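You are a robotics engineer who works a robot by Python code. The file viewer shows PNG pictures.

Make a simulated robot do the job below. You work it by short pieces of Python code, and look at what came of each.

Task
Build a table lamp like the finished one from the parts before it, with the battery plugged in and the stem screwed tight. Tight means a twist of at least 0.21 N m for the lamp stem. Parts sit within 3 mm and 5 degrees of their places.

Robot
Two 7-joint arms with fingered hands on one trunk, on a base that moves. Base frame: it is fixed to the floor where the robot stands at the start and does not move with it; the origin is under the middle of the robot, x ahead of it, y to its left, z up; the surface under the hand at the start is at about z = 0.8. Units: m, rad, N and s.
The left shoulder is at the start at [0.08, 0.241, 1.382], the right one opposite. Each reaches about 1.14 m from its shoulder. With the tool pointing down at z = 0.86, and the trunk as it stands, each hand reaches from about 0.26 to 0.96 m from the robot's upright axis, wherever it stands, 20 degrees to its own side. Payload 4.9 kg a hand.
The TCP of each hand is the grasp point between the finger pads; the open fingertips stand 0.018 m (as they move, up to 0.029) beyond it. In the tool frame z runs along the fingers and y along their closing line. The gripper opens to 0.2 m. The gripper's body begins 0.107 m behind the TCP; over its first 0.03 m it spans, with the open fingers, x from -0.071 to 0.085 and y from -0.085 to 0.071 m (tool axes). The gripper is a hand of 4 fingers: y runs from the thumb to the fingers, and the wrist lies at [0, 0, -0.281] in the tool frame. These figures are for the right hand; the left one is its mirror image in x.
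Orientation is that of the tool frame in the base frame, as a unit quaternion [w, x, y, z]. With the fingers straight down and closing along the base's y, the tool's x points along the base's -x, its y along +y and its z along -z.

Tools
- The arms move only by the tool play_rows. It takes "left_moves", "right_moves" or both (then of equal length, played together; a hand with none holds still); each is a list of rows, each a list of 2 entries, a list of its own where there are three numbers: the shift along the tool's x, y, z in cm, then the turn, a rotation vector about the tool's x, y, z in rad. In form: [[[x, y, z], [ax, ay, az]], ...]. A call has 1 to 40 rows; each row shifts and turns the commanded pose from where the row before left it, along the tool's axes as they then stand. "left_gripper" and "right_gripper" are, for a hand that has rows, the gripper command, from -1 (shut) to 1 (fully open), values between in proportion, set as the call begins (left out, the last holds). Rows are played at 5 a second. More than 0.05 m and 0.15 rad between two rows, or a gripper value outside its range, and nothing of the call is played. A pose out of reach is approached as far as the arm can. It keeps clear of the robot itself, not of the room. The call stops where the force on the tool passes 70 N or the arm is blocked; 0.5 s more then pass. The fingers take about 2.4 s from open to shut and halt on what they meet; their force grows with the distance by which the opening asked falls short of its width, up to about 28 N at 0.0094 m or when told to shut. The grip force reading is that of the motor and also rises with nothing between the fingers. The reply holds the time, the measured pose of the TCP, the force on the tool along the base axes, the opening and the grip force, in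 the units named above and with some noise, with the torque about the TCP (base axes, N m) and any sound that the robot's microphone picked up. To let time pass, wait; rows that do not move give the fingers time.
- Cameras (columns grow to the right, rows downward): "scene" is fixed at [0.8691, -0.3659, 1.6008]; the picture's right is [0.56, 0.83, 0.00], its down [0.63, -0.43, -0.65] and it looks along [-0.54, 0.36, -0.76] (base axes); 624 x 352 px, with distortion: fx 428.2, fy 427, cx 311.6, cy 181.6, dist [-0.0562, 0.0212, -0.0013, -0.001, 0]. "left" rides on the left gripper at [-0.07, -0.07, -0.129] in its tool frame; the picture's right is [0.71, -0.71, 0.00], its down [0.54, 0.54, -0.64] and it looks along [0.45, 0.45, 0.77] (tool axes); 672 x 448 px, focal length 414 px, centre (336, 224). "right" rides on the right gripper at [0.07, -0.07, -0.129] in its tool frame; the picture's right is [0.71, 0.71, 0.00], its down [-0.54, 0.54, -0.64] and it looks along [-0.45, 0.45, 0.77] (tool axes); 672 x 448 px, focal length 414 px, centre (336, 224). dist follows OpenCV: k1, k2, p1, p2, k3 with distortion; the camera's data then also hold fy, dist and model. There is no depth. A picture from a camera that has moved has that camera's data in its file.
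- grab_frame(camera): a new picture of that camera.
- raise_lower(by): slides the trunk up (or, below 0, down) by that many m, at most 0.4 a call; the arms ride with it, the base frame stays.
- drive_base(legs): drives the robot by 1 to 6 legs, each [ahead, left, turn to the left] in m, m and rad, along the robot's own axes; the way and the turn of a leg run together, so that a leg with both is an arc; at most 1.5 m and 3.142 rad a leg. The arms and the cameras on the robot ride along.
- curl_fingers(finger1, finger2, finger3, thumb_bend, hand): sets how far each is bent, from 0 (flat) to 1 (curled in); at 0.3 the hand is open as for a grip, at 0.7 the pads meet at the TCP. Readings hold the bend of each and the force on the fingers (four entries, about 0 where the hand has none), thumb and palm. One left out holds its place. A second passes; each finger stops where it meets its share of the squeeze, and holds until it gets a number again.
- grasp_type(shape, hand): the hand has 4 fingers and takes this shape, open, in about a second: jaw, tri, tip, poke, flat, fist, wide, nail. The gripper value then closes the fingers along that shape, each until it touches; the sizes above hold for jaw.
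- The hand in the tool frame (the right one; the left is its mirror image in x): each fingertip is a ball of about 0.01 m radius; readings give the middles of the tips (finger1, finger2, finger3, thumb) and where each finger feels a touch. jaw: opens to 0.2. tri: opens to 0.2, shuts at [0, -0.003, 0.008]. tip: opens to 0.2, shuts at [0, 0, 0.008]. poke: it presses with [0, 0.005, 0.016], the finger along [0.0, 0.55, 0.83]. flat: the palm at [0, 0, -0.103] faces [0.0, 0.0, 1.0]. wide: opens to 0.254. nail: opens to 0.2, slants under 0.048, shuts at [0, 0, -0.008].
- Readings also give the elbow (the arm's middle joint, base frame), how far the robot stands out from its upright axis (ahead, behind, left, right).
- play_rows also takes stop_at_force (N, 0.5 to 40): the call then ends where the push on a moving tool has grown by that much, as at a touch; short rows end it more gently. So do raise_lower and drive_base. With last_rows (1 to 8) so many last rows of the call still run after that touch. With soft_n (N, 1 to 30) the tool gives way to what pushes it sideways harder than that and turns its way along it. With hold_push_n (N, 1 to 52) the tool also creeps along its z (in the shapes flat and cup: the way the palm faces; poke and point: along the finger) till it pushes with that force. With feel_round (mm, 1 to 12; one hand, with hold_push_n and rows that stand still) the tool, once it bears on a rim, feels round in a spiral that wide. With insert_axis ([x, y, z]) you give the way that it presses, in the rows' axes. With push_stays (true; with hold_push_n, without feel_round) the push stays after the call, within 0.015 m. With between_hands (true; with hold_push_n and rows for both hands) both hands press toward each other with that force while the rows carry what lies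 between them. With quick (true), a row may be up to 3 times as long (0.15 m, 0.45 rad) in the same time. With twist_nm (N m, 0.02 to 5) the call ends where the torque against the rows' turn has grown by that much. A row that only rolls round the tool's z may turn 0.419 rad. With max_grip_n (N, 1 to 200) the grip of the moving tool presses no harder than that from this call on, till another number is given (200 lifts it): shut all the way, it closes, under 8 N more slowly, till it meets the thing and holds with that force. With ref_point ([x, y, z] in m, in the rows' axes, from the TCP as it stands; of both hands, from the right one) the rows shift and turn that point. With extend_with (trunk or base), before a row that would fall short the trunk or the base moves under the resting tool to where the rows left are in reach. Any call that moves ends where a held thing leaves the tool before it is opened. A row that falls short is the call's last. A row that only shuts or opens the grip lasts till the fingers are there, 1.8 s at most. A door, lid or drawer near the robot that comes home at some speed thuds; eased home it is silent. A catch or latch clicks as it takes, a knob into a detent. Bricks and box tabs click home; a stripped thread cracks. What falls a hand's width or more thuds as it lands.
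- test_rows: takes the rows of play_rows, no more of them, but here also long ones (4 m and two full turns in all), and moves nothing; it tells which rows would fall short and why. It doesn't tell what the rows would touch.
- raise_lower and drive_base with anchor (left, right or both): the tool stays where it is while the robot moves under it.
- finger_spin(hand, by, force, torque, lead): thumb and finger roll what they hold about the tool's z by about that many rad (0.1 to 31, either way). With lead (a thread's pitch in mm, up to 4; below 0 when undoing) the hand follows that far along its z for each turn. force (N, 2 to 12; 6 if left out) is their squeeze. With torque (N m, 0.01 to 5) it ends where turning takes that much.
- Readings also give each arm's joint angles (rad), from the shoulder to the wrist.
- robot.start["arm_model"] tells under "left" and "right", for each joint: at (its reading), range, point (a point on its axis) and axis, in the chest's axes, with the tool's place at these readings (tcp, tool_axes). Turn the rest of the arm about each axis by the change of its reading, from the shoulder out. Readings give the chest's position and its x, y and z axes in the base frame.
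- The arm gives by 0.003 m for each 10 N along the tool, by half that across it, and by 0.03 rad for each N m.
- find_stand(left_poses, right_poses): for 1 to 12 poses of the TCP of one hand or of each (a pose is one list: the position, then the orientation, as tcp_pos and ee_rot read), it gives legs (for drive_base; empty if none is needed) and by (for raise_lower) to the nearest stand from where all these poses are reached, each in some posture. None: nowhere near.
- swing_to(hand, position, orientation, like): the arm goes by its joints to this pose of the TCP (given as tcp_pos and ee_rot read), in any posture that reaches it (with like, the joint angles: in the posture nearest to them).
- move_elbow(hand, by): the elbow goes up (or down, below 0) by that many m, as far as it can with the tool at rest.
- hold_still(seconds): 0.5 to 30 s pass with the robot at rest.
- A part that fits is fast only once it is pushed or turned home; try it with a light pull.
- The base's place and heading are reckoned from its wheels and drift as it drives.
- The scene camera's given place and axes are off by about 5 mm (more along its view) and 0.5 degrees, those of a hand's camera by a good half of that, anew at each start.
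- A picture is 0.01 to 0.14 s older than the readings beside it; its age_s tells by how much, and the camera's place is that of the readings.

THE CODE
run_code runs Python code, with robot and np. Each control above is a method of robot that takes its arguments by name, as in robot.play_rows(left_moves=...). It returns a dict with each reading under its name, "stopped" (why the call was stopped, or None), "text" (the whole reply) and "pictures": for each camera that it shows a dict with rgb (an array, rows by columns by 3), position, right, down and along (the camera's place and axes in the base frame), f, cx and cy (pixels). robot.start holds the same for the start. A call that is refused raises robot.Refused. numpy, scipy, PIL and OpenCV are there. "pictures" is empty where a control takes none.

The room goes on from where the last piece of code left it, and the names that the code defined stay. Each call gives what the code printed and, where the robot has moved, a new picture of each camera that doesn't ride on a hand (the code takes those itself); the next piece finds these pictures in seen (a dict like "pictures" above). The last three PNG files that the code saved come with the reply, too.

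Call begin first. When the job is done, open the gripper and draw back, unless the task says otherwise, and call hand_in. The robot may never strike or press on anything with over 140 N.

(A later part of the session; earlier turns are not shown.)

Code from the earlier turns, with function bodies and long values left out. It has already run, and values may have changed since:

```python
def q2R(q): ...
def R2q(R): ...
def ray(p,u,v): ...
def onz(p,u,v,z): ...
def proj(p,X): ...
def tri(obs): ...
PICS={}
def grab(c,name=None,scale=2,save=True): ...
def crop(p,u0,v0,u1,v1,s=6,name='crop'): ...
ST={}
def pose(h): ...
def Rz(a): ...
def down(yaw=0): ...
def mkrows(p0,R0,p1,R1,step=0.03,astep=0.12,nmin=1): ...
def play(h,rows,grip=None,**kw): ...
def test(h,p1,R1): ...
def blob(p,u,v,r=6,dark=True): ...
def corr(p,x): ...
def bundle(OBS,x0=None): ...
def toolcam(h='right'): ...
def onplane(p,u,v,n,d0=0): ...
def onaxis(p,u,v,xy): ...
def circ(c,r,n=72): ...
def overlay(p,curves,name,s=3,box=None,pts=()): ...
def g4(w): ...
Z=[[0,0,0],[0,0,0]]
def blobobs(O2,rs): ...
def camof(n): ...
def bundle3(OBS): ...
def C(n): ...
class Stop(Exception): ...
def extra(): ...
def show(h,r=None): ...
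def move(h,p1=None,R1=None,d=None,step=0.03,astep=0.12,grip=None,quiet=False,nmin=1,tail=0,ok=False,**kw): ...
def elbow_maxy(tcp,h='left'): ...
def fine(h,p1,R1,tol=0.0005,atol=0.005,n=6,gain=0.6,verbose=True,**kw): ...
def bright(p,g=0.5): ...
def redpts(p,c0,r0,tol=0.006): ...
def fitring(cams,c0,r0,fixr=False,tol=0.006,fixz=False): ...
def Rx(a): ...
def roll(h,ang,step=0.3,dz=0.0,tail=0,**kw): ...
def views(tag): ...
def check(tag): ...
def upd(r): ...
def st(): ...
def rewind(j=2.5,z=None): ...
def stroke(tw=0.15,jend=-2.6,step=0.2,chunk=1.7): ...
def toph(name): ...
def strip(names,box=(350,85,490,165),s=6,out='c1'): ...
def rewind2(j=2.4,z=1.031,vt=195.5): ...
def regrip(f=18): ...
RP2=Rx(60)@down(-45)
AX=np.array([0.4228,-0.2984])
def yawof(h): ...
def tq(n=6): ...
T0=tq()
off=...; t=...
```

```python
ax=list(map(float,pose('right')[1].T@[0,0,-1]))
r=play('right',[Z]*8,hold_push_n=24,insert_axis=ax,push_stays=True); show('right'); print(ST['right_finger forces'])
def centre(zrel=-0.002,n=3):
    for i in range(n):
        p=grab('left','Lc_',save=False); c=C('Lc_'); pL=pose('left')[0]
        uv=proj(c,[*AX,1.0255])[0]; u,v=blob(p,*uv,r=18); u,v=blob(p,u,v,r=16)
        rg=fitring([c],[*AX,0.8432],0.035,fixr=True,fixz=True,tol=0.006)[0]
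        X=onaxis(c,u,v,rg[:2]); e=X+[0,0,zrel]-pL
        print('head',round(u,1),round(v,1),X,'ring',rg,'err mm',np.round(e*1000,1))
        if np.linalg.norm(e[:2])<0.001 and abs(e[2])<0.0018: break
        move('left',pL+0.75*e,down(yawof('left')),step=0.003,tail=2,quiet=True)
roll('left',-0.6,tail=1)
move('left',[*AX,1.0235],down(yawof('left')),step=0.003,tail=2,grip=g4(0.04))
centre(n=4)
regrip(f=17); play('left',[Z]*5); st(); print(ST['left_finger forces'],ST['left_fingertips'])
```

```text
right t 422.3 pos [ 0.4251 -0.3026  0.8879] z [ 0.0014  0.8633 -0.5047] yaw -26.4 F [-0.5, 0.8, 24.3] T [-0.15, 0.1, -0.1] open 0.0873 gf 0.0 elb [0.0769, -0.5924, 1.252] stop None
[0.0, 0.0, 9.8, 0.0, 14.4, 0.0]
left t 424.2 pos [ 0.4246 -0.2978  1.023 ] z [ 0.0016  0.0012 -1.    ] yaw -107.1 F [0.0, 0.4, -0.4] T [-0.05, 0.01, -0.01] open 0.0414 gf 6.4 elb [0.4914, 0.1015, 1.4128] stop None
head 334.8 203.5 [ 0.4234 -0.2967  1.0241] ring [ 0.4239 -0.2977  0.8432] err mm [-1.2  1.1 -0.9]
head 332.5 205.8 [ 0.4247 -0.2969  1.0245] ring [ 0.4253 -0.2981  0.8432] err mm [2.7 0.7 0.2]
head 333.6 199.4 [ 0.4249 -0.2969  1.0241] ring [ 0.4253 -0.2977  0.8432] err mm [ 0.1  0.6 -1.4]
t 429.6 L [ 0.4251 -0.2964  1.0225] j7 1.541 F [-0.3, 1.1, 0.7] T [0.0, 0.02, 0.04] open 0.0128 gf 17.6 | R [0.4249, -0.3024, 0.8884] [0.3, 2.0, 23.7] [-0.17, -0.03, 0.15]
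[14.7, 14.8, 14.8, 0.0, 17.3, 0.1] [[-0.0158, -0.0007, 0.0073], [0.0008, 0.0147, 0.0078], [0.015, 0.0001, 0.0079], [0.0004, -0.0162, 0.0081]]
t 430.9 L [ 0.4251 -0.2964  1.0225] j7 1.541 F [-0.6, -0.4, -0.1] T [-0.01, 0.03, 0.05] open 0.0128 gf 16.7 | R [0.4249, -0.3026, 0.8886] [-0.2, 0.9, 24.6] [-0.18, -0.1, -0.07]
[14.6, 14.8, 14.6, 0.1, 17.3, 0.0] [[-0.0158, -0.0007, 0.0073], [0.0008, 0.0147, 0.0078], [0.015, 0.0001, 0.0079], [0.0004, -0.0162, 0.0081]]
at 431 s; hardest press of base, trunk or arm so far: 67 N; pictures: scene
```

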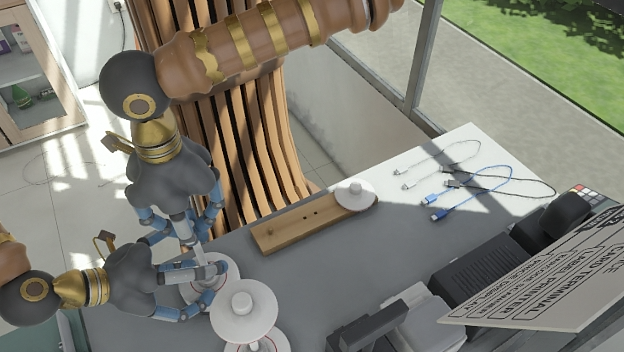

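```python
T0=tq(4); grab('right','K4',save=False)
for i in range(16):
    r=roll('left',0.04,step=0.04); t1=ST['left_ft_torque'][2]
    F=np.array(ST['left_fingertips']); off=np.abs(F[:,:2].mean(0)).max()
    print(ST['left_joint angles'][6],'Tz',t1,'F',ST['left_contact_force'],'off %.4f'%off,'side',F[0,1],F[1,0],F[2,1],F[3,0],'R',ST['right_contact_force'],ST['right_ft_torque'][2]); extra()
    if off>0.0015: break
    if t1>0.27:
        if tq(3)>0.285: break
grab('right','K5',save=False); strip(['K4','K5'],box=(170,90,370,250),s=4)
```

```text
Tz [0.   0.   0.01 0.05] mean 0.015 right Tz 0.113 F [-0.61, 0.46, 0.21]
1.506 Tz 0.05 F [0.2, 0.7, 0.2] off 0.0007 side -0.0001 0.0008 -0.0012 0.0004 R [-1.3, 2.2, 24.0] 0.12
1.466 Tz 0.07 F [-1.1, -1.3, -1.8] off 0.0007 side -0.0001 0.0013 -0.0012 0.0004 R [-0.6, 0.7, 23.7] 0.12
1.421 Tz 0.1 F [0.4, 0.2, 0.2] off 0.0006 side 0.0003 0.0013 -0.0012 0.0004 R [-0.3, 1.6, 25.0] 0.15
1.391 Tz 0.11 F [-2.0, -1.1, -0.3] off 0.0006 side 0.0003 0.0013 -0.0012 0.0004 R [0.1, 2.0, 23.5] 0.19
1.349 Tz 0.14 F [-2.4, -1.3, -0.4] off 0.0005 side 0.0003 0.0016 -0.0012 0.0004 R [-0.9, 1.5, 25.0] -0.11
1.311 Tz 0.21 F [-2.2, -1.3, 0.0] off 0.0010 side -0.0004 0.0016 -0.0012 0.0004 R [-1.7, 1.6, 24.4] -0.06
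1.269 Tz 0.18 F [-3.3, 0.2, -0.7] off 0.0007 side -0.0004 0.0016 -0.0009 0.0004 R [-0.6, 1.0, 24.4] 0.11
1.232 Tz 0.22 F [-1.3, 0.4, 0.2] off 0.0006 side 0.0003 0.0016 -0.0016 0.0004 R [-0.3, 1.7, 24.5] 0.08
1.199 Tz 0.19 F [-1.5, 2.2, -0.7] off 0.0006 side 0.0003 0.0016 -0.0016 0.0004 R [-0.9, 0.3, 24.5] 0.1
1.152 Tz 0.2 F [0.6, 3.1, 0.6] off 0.0006 side 0.0003 0.0016 -0.0016 0.0004 R [-0.6, 1.1, 24.1] 0.07
1.115 Tz 0.2 F [1.0, 4.0, 0.6] off 0.0006 side 0.0003 0.0016 -0.0017 0.0004 R [-1.4, 0.3, 24.2] 0.05
1.08 Tz 0.24 F [2.0, 1.9, -0.4] off 0.0005 side 0.0001 0.0007 -0.0017 0.0004 R [-1.2, 1.7, 25.1] 0.06
1.047 Tz 0.26 F [1.9, 1.4, 0.1] off 0.0008 side 0.0004 -0.0001 -0.002 0.0004 R [-1.0, 1.0, 25.0] 0.06
1.004 Tz 0.28 F [2.1, 2.1, -0.1] off 0.0008 side 0.0004 -0.0001 -0.002 0.0004 R [-1.7, 0.4, 24.3] 0.03
   Tz [0.31 0.28 0.28] mean 0.290 right Tz 0.027 F [1.98, 2.95, -0.03]
at 442 s; hardest press of base, trunk or arm so far: 67 N; pictures: scene, c1.png
```

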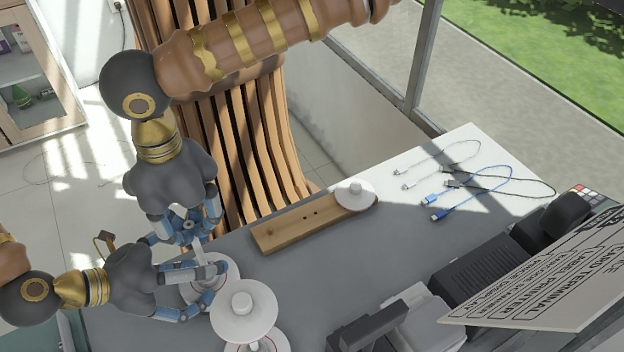

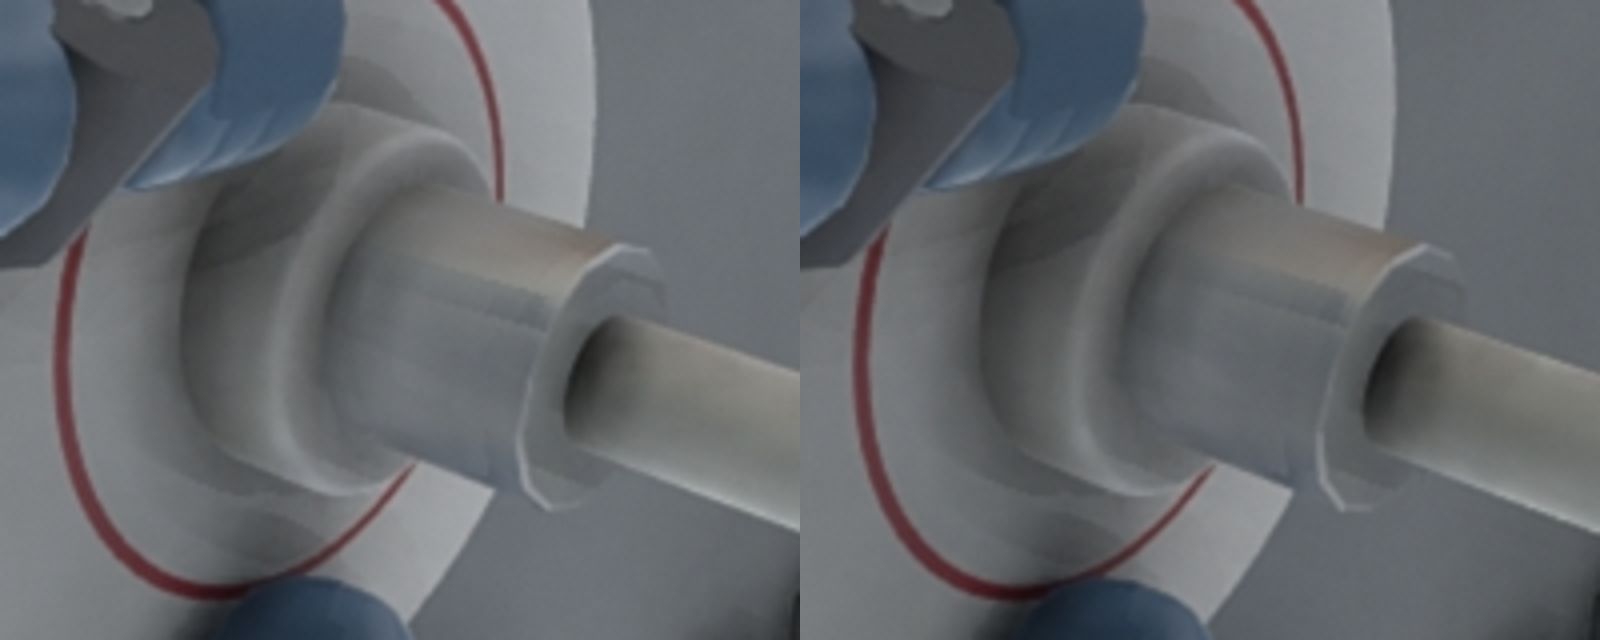

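```python
play('left',[Z]*6,g4(0.05)); st()
move('left',d=[0,0,0.06],step=0.015,stop_at_force=5,tail=2); tq(4)
move('right',d=[0,0,0.02],step=0.003,tail=1)
move('right',d=[0,-0.12,0.005],step=0.015,stop_at_force=5,tail=3)
grab('right','Rfin'); grab('left','Lfin')
```

```text
t 444.9 L [ 0.4249 -0.2969  1.0223] j7 0.997 F [-0.4, 0.8, 0.1] T [0.02, 0.04, 0.01] open 0.0509 gf 0.0 | R [0.4242, -0.3021, 0.8894] [-1.1, 1.4, 24.5] [-0.19, -0.14, 0.02]
left t 447.9 pos [ 0.4245 -0.2974  1.0822] z [ 0.0037  0.0014 -1.    ] yaw -139.0 F [0.0, -0.7, -0.2] T [-0.01, -0.03, 0.03] open 0.0509 gf 0.0 elb [0.5009, 0.1014, 1.4587] stop None
   Tz [ 0.01 -0.01  0.03 -0.02] mean 0.002 right Tz 0.000 F [0.13, -0.09, 0.46]
right t 451.8 pos [ 0.4229 -0.3032  0.9034] z [ 0.0018  0.8617 -0.5074] yaw -26.3 F [0.5, -0.4, 0.1] T [0.04, -0.01, -0.01] open 0.0878 gf 0.1 elb [0.0664, -0.5978, 1.2608] stop None
right t 457.3 pos [ 0.4243 -0.422   0.9069] z [ 0.0024  0.8625 -0.506 ] yaw -26.3 F [-0.1, 0.2, -0.2] T [-0.01, 0.02, -0.04] open 0.0878 gf 0.0 elb [0.0803, -0.6113, 1.2825] stop None
at 457 s; hardest press of base, trunk or arm so far: 67 N; pictures: scene, Rfin.png, Lfin.png
```

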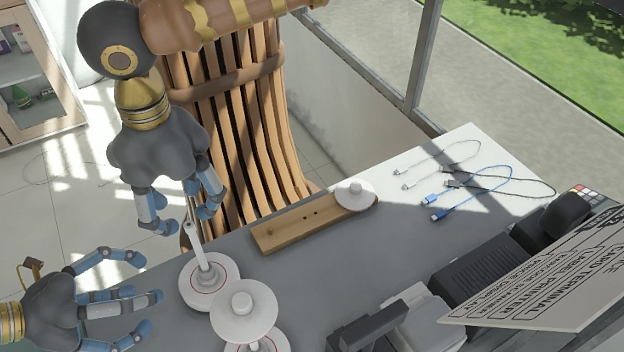

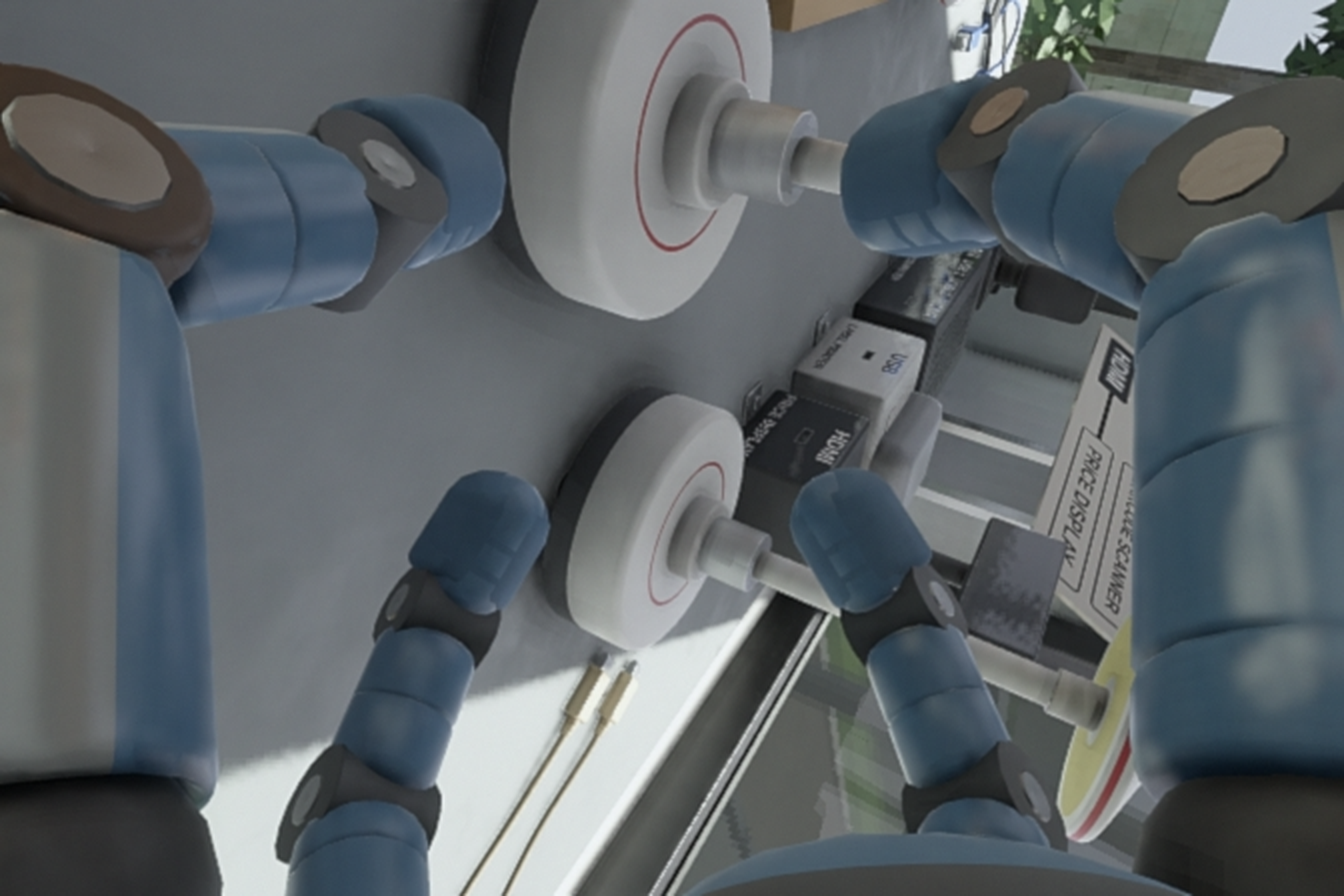

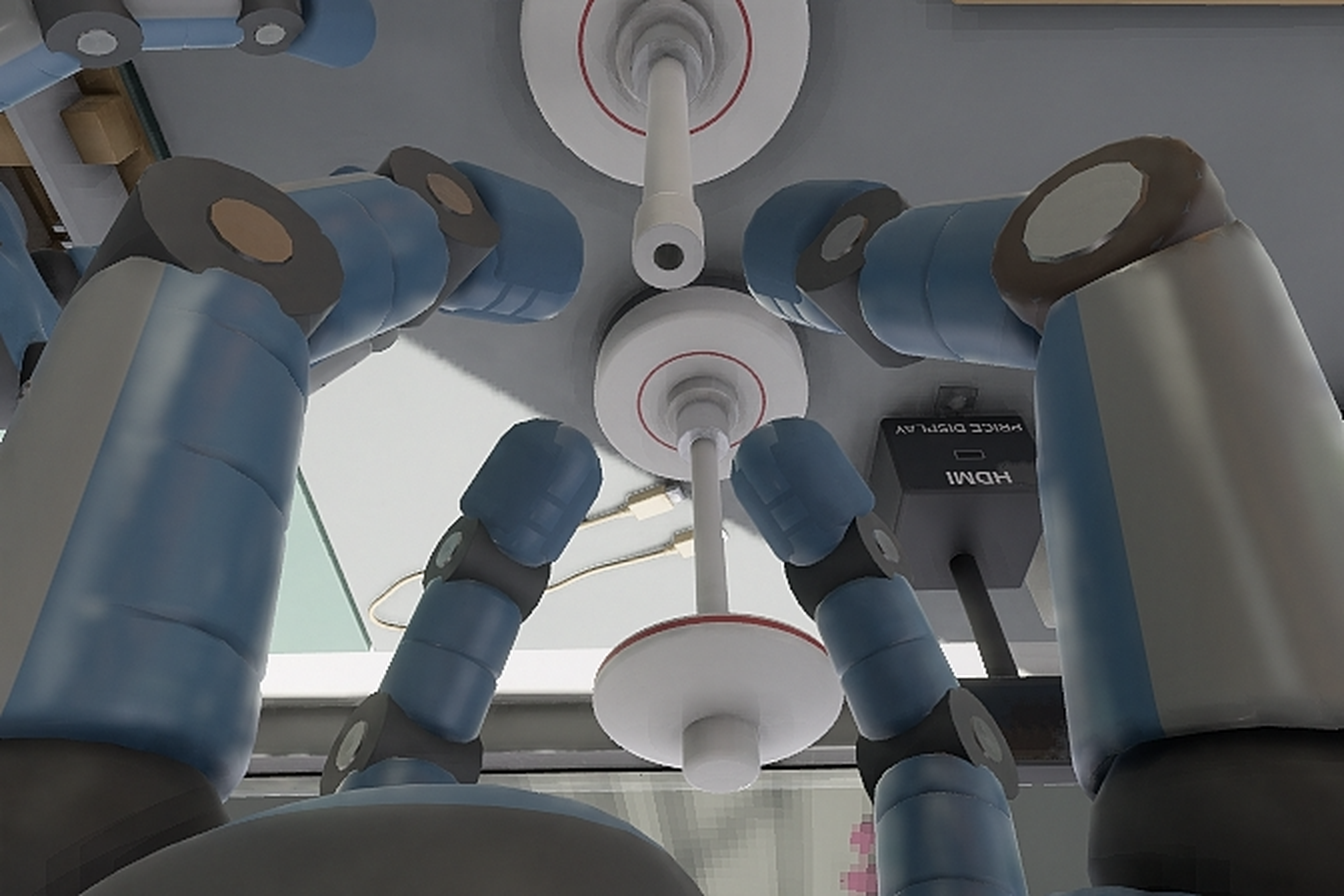

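```python
print('shade knob top',tri([(C('La'),970/2,393/2),(C('tip'),872/2,215/2),(C('L0'),1009/2,329/2),(C('L1'),940/2,203/2),(C('Re'),966/2,587/2)]))
print('model knob top',tri([(C('R0'),855/2,473/2),(C('R1'),473/2,786/2),(C('Lfin'),722/2,770/2),(C('S0'),484/2,603/2)]))
print('shade band',fitring([C(n) for n in ['La','Ra2','Re','Rc','R1']],[0.408,0.085,0.826],0.052,tol=0.008))
print('model band',fitring([C(n) for n in ['R0','R1','Lfin','Lb','Tm90']],[0.611,-0.292,1.03],0.052,tol=0.008))
crop(PICS['Re'],400,170,580,330,6,'c1'); crop(PICS['Rfin'],490,290,610,440,6,'c2')
for dz in (0,0.15):
    print([round(elbow_maxy(np.array(t)-[0,0,dz]),3) for t in [(0.408,0.085,0.86),(0.408,0.085,0.92),(0.41,0.0,0.95),(0.41,-0.1,1.05)]])
```

```text
shade knob top (array([0.4103, 0.0821, 0.8515]), [array([0.9, 2. ]), array([-0.8,  0.7]), array([ 1.3, -2.4]), array([-0.1,  0.4]), array([ 3.2, -2.5])])
model knob top (array([ 0.6102, -0.2925,  1.0584]), [array([ 2.3, -1.5]), array([-1. ,  0.2]), array([-0.1,  0.7]), array([0.6, 0.4])])
shade band (array([0.409, 0.081, 0.825]), np.float64(0.0484), [46, 224, 170, 180, 19], np.float64(0.82))
model band (array([ 0.608 , -0.2916,  1.0286]), np.float64(0.0469), [128, 152, 334, 323, 153], np.float64(1.35))
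[np.float64(0.478), np.float64(0.489), np.float64(0.414), np.float64(0.311)]
[np.float64(0.431), np.float64(0.454), np.float64(0.391), np.float64(0.313)]
at 457 s; hardest press of base, trunk or arm so far: 67 N; pictures: c1.png, c2.png
```

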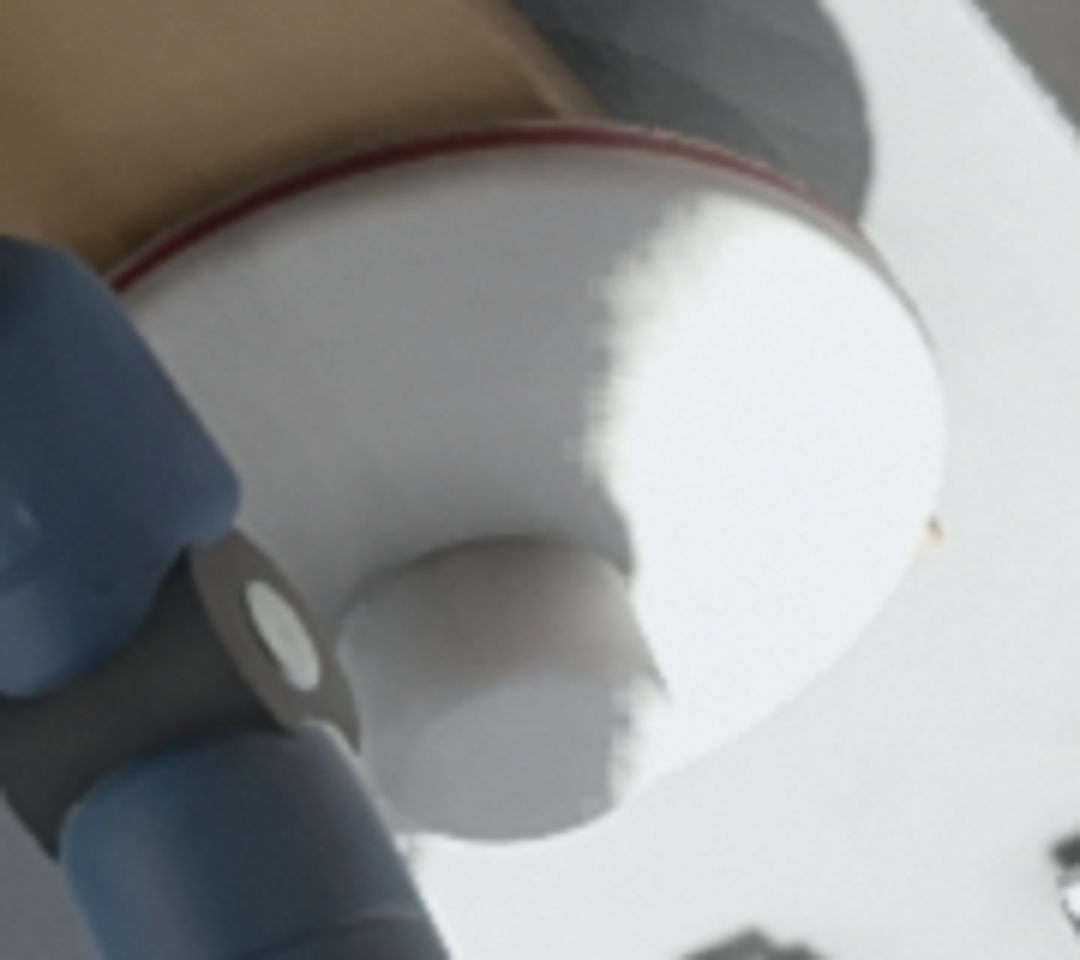

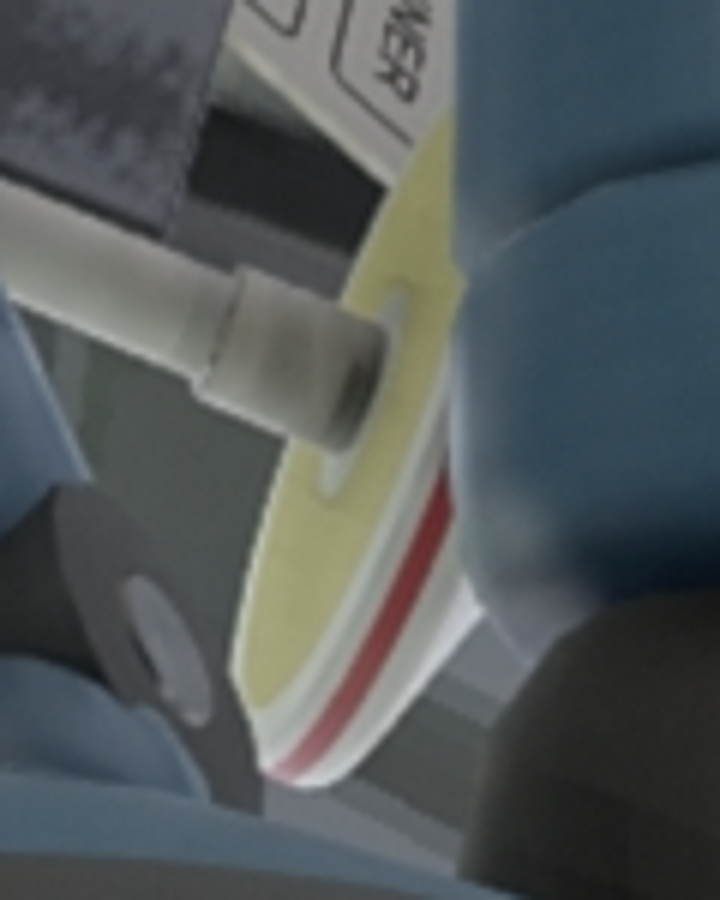

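```python
upd(robot.raise_lower(by=0.15)); show('left'); show('right')
def guard():
    print('   elbow',ST['left_elbow'],'stands out',ST['stands out'])
    if ST['left_elbow'][1]>0.455: raise Stop('elbow near window')
RH=down(-135)
move('left',[0.42,-0.12,1.12],RH,grip=g4(0.06),quiet=True); guard()
move('left',[0.41,-0.02,0.96],RH,step=0.025,quiet=True); guard()
move('left',[0.409,0.04,0.91],RH,step=0.02,quiet=True); guard()
move('left',[0.409,0.081,0.89],RH,step=0.012,tail=3); guard()
grab('left','Ls1')
```

```text
left t 459.8 pos [ 0.4253 -0.2989  1.2313] z [ 0.0037  0.0014 -1.    ] yaw -139.1 F [0.7, 0.4, -0.2] T [-0.01, -0.02, 0.0] open 0.0509 gf 0.0 elb [0.5048, 0.1046, 1.6065] stop None
right t 459.8 pos [ 0.4246 -0.4225  1.0553] z [ 0.0008  0.8629 -0.5054] yaw -26.2 F [0.2, -0.2, -0.4] T [-0.03, 0.0, 0.0] open 0.0878 gf 0.1 elb [0.0782, -0.6101, 1.4306] stop None
   elbow [0.5078, 0.2592, 1.5538] stands out [0.597, 0.3, 0.336, 0.729]
   elbow [0.472, 0.3153, 1.4777] stands out [0.562, 0.3, 0.395, 0.728]
   elbow [0.4452, 0.3638, 1.4517] stands out [0.531, 0.3, 0.449, 0.727]
left t 466.7 pos [0.4079 0.0802 0.8884] z [ 0.  0. -1.] yaw -135.1 F [0.0, 0.3, -0.2] T [0.0, 0.01, -0.01] open 0.0603 gf 0.0 elb [0.4175, 0.4017, 1.4368] stop None
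   elbow [0.4175, 0.4017, 1.4368] stands out [0.508, 0.3, 0.488, 0.727]
at 467 s; hardest press of base, trunk or arm so far: 67 N; pictures: scene, Ls1.png
```

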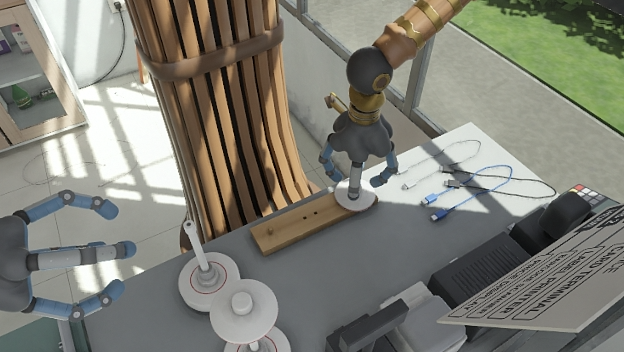

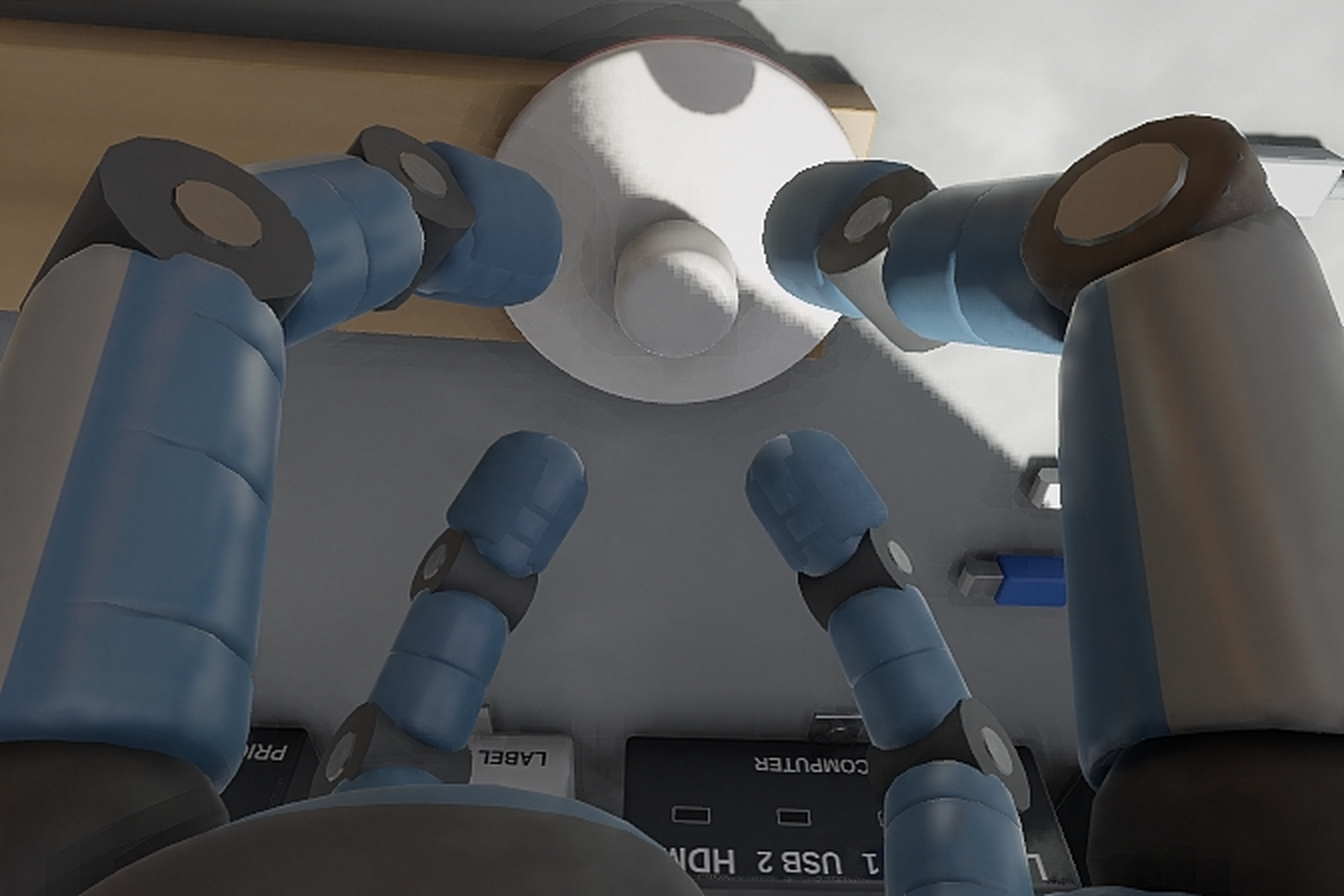

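```python
c=C('Ls1')
X=onz(c,677/2,303/2,0.853); print(X)
overlay(c,[circ([*X[:2],.853],.0135),circ([*X[:2],.834],.014),circ([*X[:2],.831],.048),circ([*X[:2],.8255],.048)],'c1',5,(230,0,450,215))
```

```text
[0.4075 0.0824 0.853 ]
at 467 s; hardest press of base, trunk or arm so far: 67 N; pictures: c1.png
```

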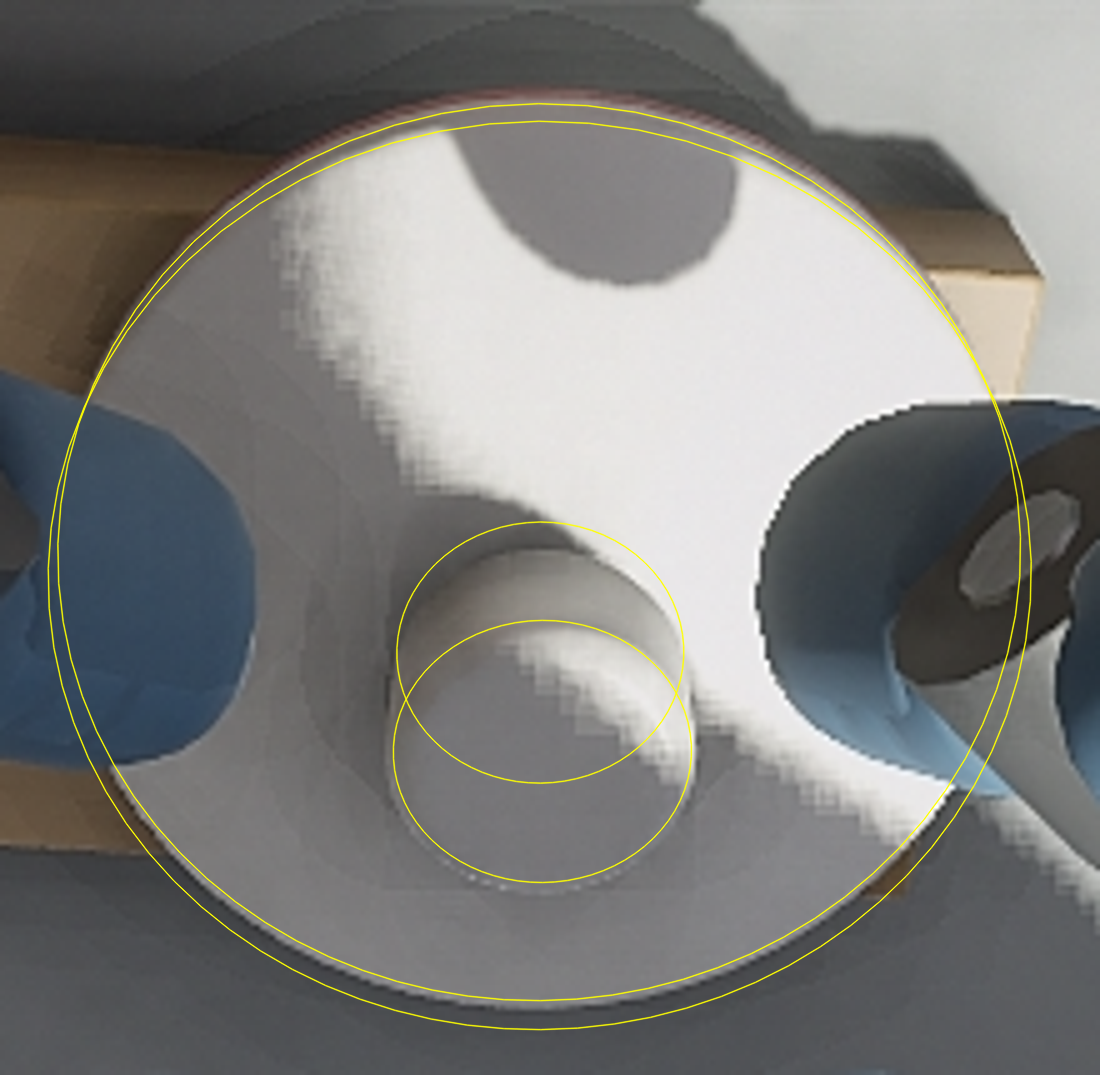

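```python
SH=np.array([0.4070,0.0822])
move('left',[*SH,0.868],RH,step=0.005,grip=g4(0.046),tail=3,stop_at_force=4)
fine('left',[*SH,0.868],RH,tol=0.001,atol=0.008,n=2)
r=move('left',d=[0,0,-0.018],step=0.0015,stop_at_force=3,ok=True); print(ST.get('left_touch'),ST['left_finger forces']); guard()
grab('left','Ls2')
```

```text
left t 468.5 pos [0.4067 0.0833 0.8693] z [-0.0018 -0.0008 -1.    ] yaw -134.5 F [0.4, -0.2, 0.5] T [-0.02, 0.01, -0.05] open 0.047 gf 0.1 elb [0.4097, 0.3965, 1.4226] stop None
   err mm [ 0.3 -1.1 -1.3] [-0.001  0.002  0.009]
   err mm [-1.  -0.4  0.3] [-0.003  0.003  0.   ]
left t 469.9 pos [0.4065 0.0831 0.8679] z [ 0.0077  0.0075 -0.9999] yaw -135.0 F [0.0, -0.7, 0.2] T [-0.01, -0.01, 0.01] open 0.047 gf 0.1 elb [0.401, 0.402, 1.4163] stop None
left t 472.8 pos [0.4068 0.0821 0.8534] z [ 0.0085  0.0057 -0.9999] yaw -135.0 F [-0.7, -0.5, 0.3] T [0.02, -0.01, -0.01] open 0.047 gf 0.2 elb [0.3998, 0.3979, 1.409] stop stopped in row 12 (left hand): the force on the tool changed by as much as was asked; the commanded pose now lies on the row's line, as far along as the tool got
   >> stopped in row 12 (left hand): the force on the tool changed by as much as was asked; the commanded pose now lies on the row's line, as far along as the tool got
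[None, [0.0033, 0.0308, 0.0185], None, None] [0.0, 0.3, 0.0, 0.0, 0.0, 0.1]
   elbow [0.3998, 0.3979, 1.409] stands out [0.505, 0.3, 0.484, 0.728]
at 473 s; hardest press of base, trunk or arm so far: 67 N; pictures: scene, Ls2.png
```

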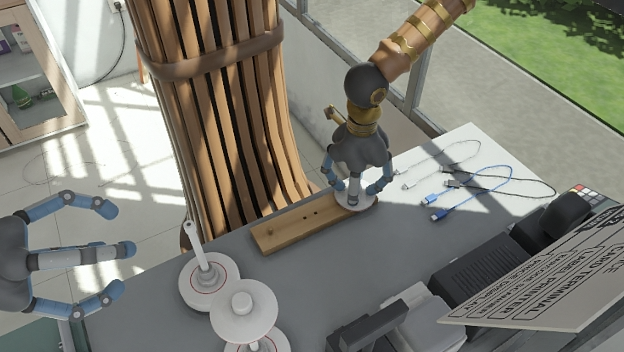

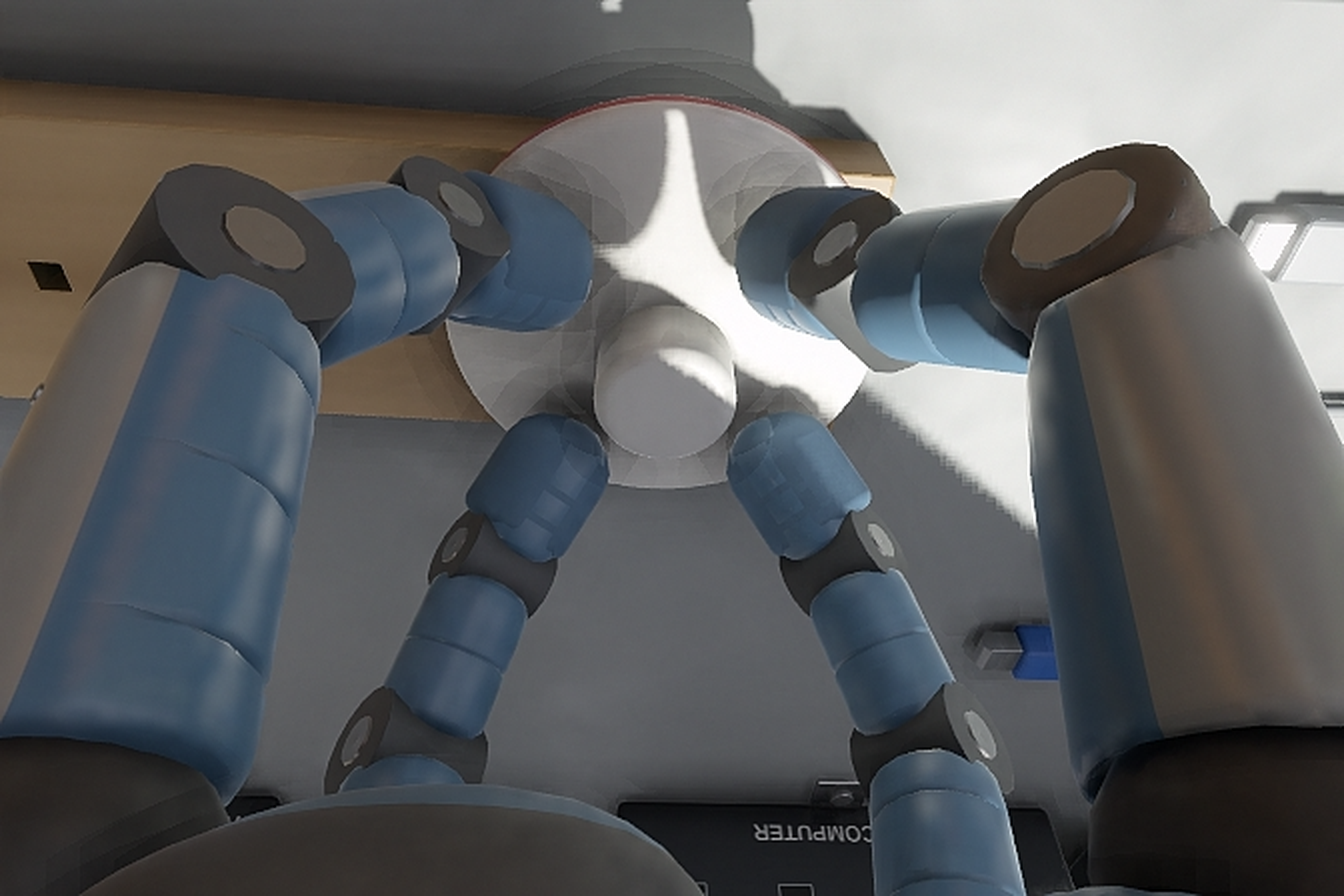

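```python
move('left',[0.4068,0.0821,0.8562],RH,tail=2)
play('left',[Z]*2,-1,max_grip_n=16); play('left',[Z]*10); show('left'); print(ST['left_fingertips'],ST['left_finger forces'],ST.get('left_touch'))
GS=pose('left'); grab('left','Ls3')
move('left',d=[0,0,0.018],step=0.003,stop_at_force=10,tail=3); print(ST.get('left_mean force'))
move('left',d=[0,0,0.02],step=0.007,stop_at_force=6,tail=2); guard()
grab('left','Ls4')
```

```text
left t 473.5 pos [0.4076 0.0835 0.857 ] z [-0.0022 -0.0052 -1.    ] yaw -135.0 F [0.1, 0.2, 0.1] T [0.02, 0.01, 0.0] open 0.047 gf 0.0 elb [0.3994, 0.3997, 1.4112] stop None
left t 477.6 pos [0.4074 0.0828 0.8597] z [-0.0022 -0.0052 -1.    ] yaw -135.0 F [0.3, 1.3, 5.5] T [-0.01, 0.02, -0.01] open 0.0209 gf 15.7 elb [0.3997, 0.3982, 1.4126] stop None
[[-0.0228, 0.0004, 0.0079], [0.0001, 0.0208, 0.0084], [0.0195, -0.0001, 0.009], [0.0001, -0.0199, 0.0082]] [21.2, 14.1, 18.3, 0.0, 14.1, 0.0] [[-0.0181, 0.0013, 0.0143], [-0.0007, 0.0148, 0.0077], [0.0141, -0.0006, 0.0139], [-0.0014, -0.0126, 0.0076]]
left t 479.8 pos [0.4066 0.0827 0.8756] z [-0.0022 -0.0052 -1.    ] yaw -135.0 F [-0.2, 0.4, -0.9] T [-0.02, 0.01, 0.02] open 0.0213 gf 15.8 elb [0.4074, 0.4093, 1.4245] stop None
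[-0.3, 0.09, -0.54]
left t 481.5 pos [0.4071 0.0828 0.8974] z [-0.0022 -0.0052 -1.    ] yaw -135.0 F [-0.4, 0.1, -0.8] T [-0.03, -0.01, -0.02] open 0.0209 gf 15.5 elb [0.4073, 0.4158, 1.4275] stop None
   elbow [0.4073, 0.4158, 1.4275] stands out [0.505, 0.3, 0.502, 0.728]
at 482 s; hardest press of base, trunk or arm so far: 67 N; pictures: scene, Ls3.png, Ls4.png
```

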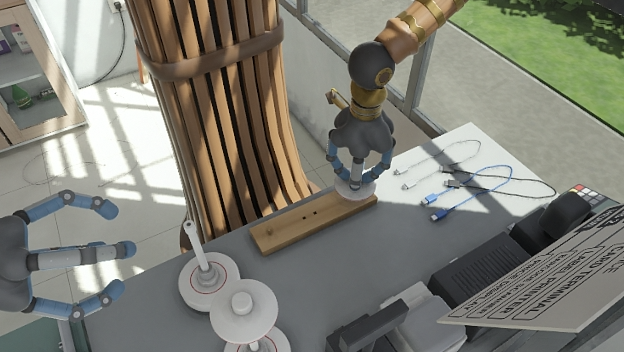

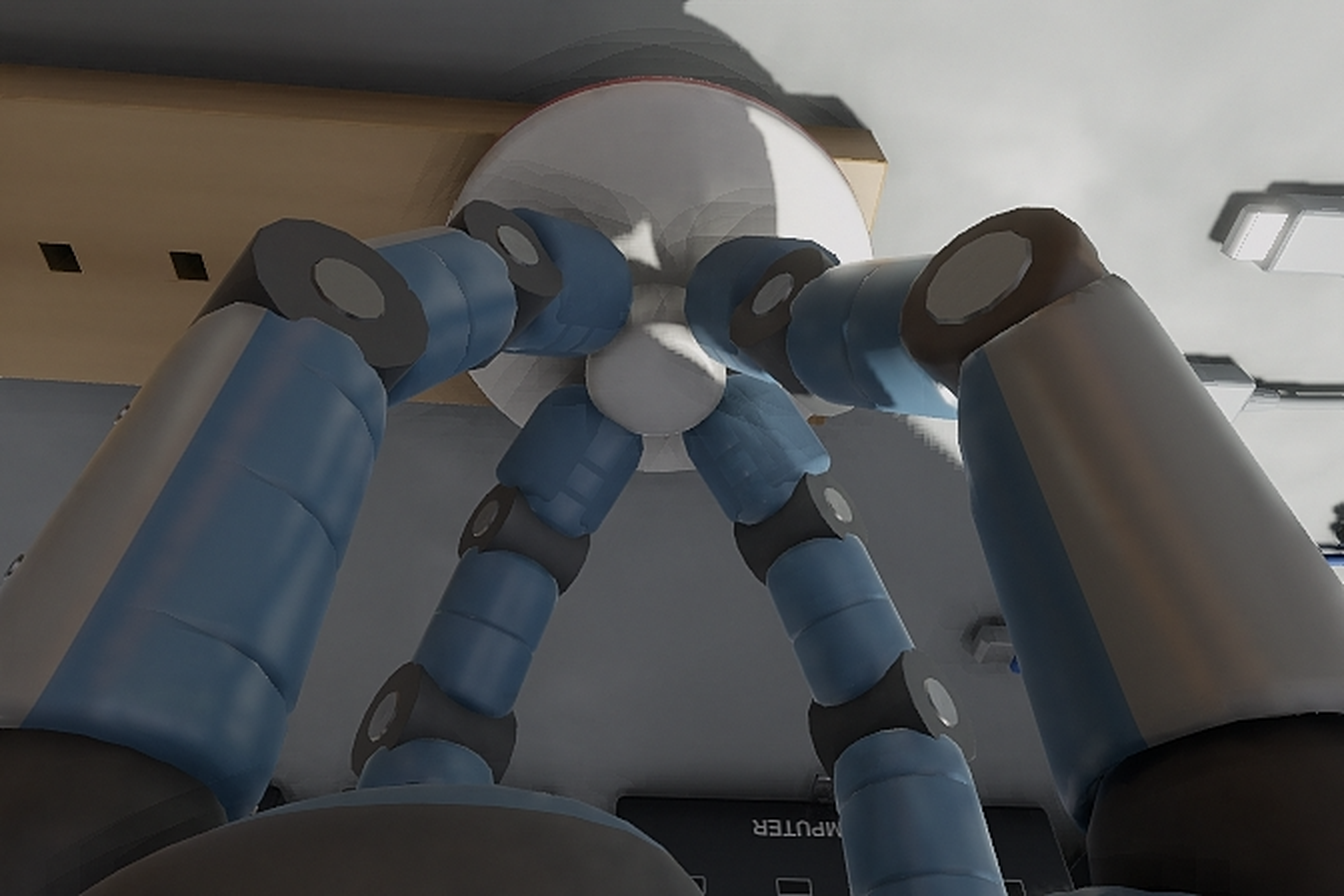

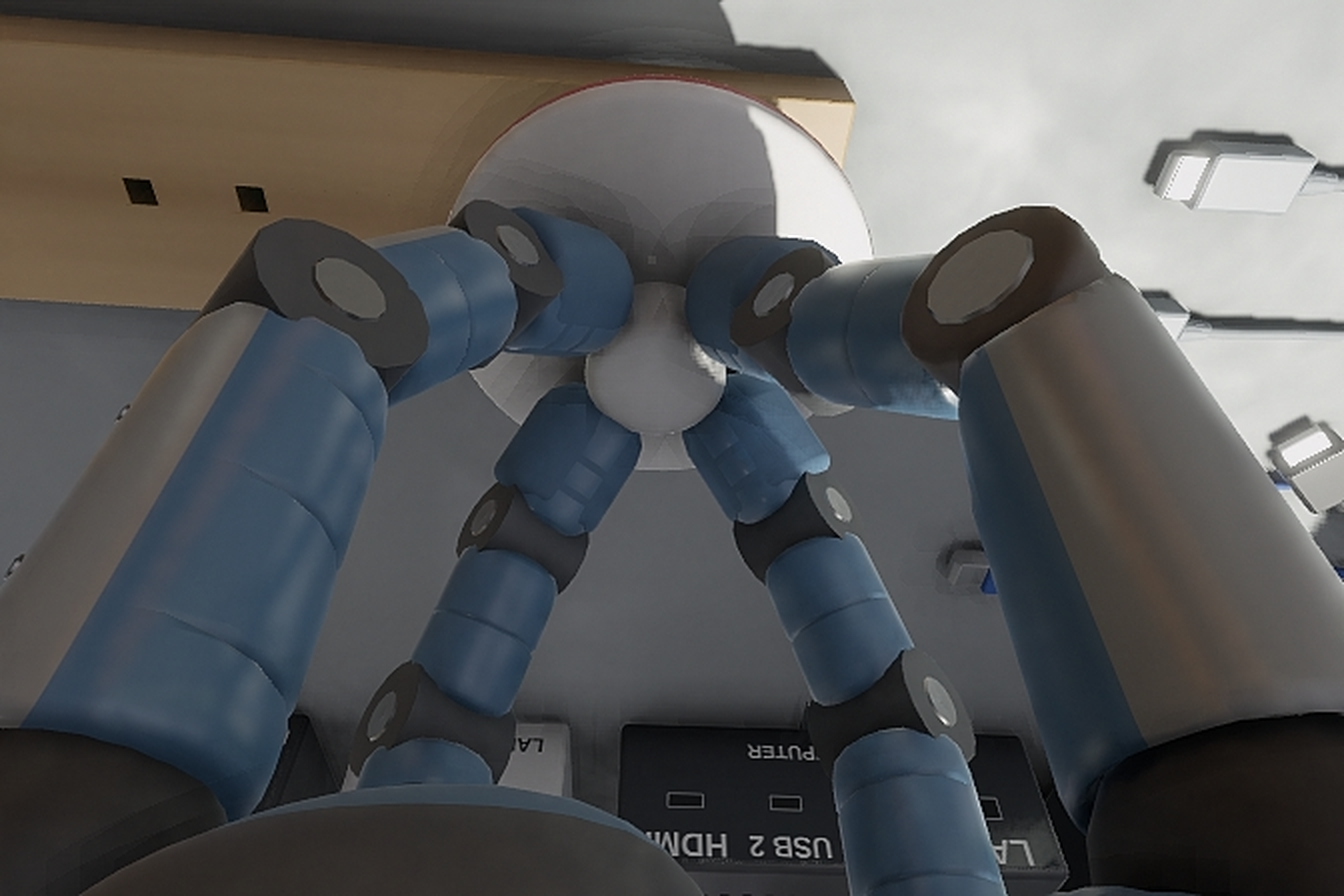

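```python
test('right',[0.425,-0.43,0.95],RP2)
move('right',[0.425,-0.43,0.95],RP2,step=0.02,grip=g4(0.17),tail=3); print(ST['stands out'])
move('left',[0.41,-0.03,0.95],RH,step=0.02,quiet=True); guard()
move('left',[0.42,-0.16,1.11],RH,step=0.025,quiet=True); guard()
move('left',[0.4245,-0.20,1.11],RH,step=0.02,tail=3)
grab('left','Ls5'); grab('right','Rs5')
```

```text
every row is in reach
right fingertips at the last pose, as now bent (base frame): [[0.386, -0.404, 0.978], [0.462, -0.405, 0.978], [0.463, -0.443, 0.912], [0.386, -0.441, 0.912]]
right t 483.8 pos [ 0.4242 -0.4288  0.9483] z [ 0.0012  0.8659 -0.5002] yaw -26.7 F [0.1, 0.2, 1.6] T [0.02, 0.01, 0.0] open 0.1671 gf 0.0 elb [0.1418, -0.5627, 1.3773] stop None
[0.513, 0.3, 0.502, 0.731]
   elbow [0.4361, 0.3351, 1.4275] stands out [0.522, 0.3, 0.415, 0.732]
   elbow [0.4837, 0.2424, 1.4859] stands out [0.571, 0.3, 0.322, 0.731]
left t 489.9 pos [ 0.4249 -0.2007  1.1103] z [ 0.0003  0.0045 -1.    ] yaw -135.0 F [0.8, 0.1, -0.1] T [0.01, 0.0, 0.0] open 0.0215 gf 11.0 elb [0.4796, 0.2039, 1.4788] stop None
at 490 s; hardest press of base, trunk or arm so far: 67 N; pictures: scene, Ls5.png, Rs5.png
```

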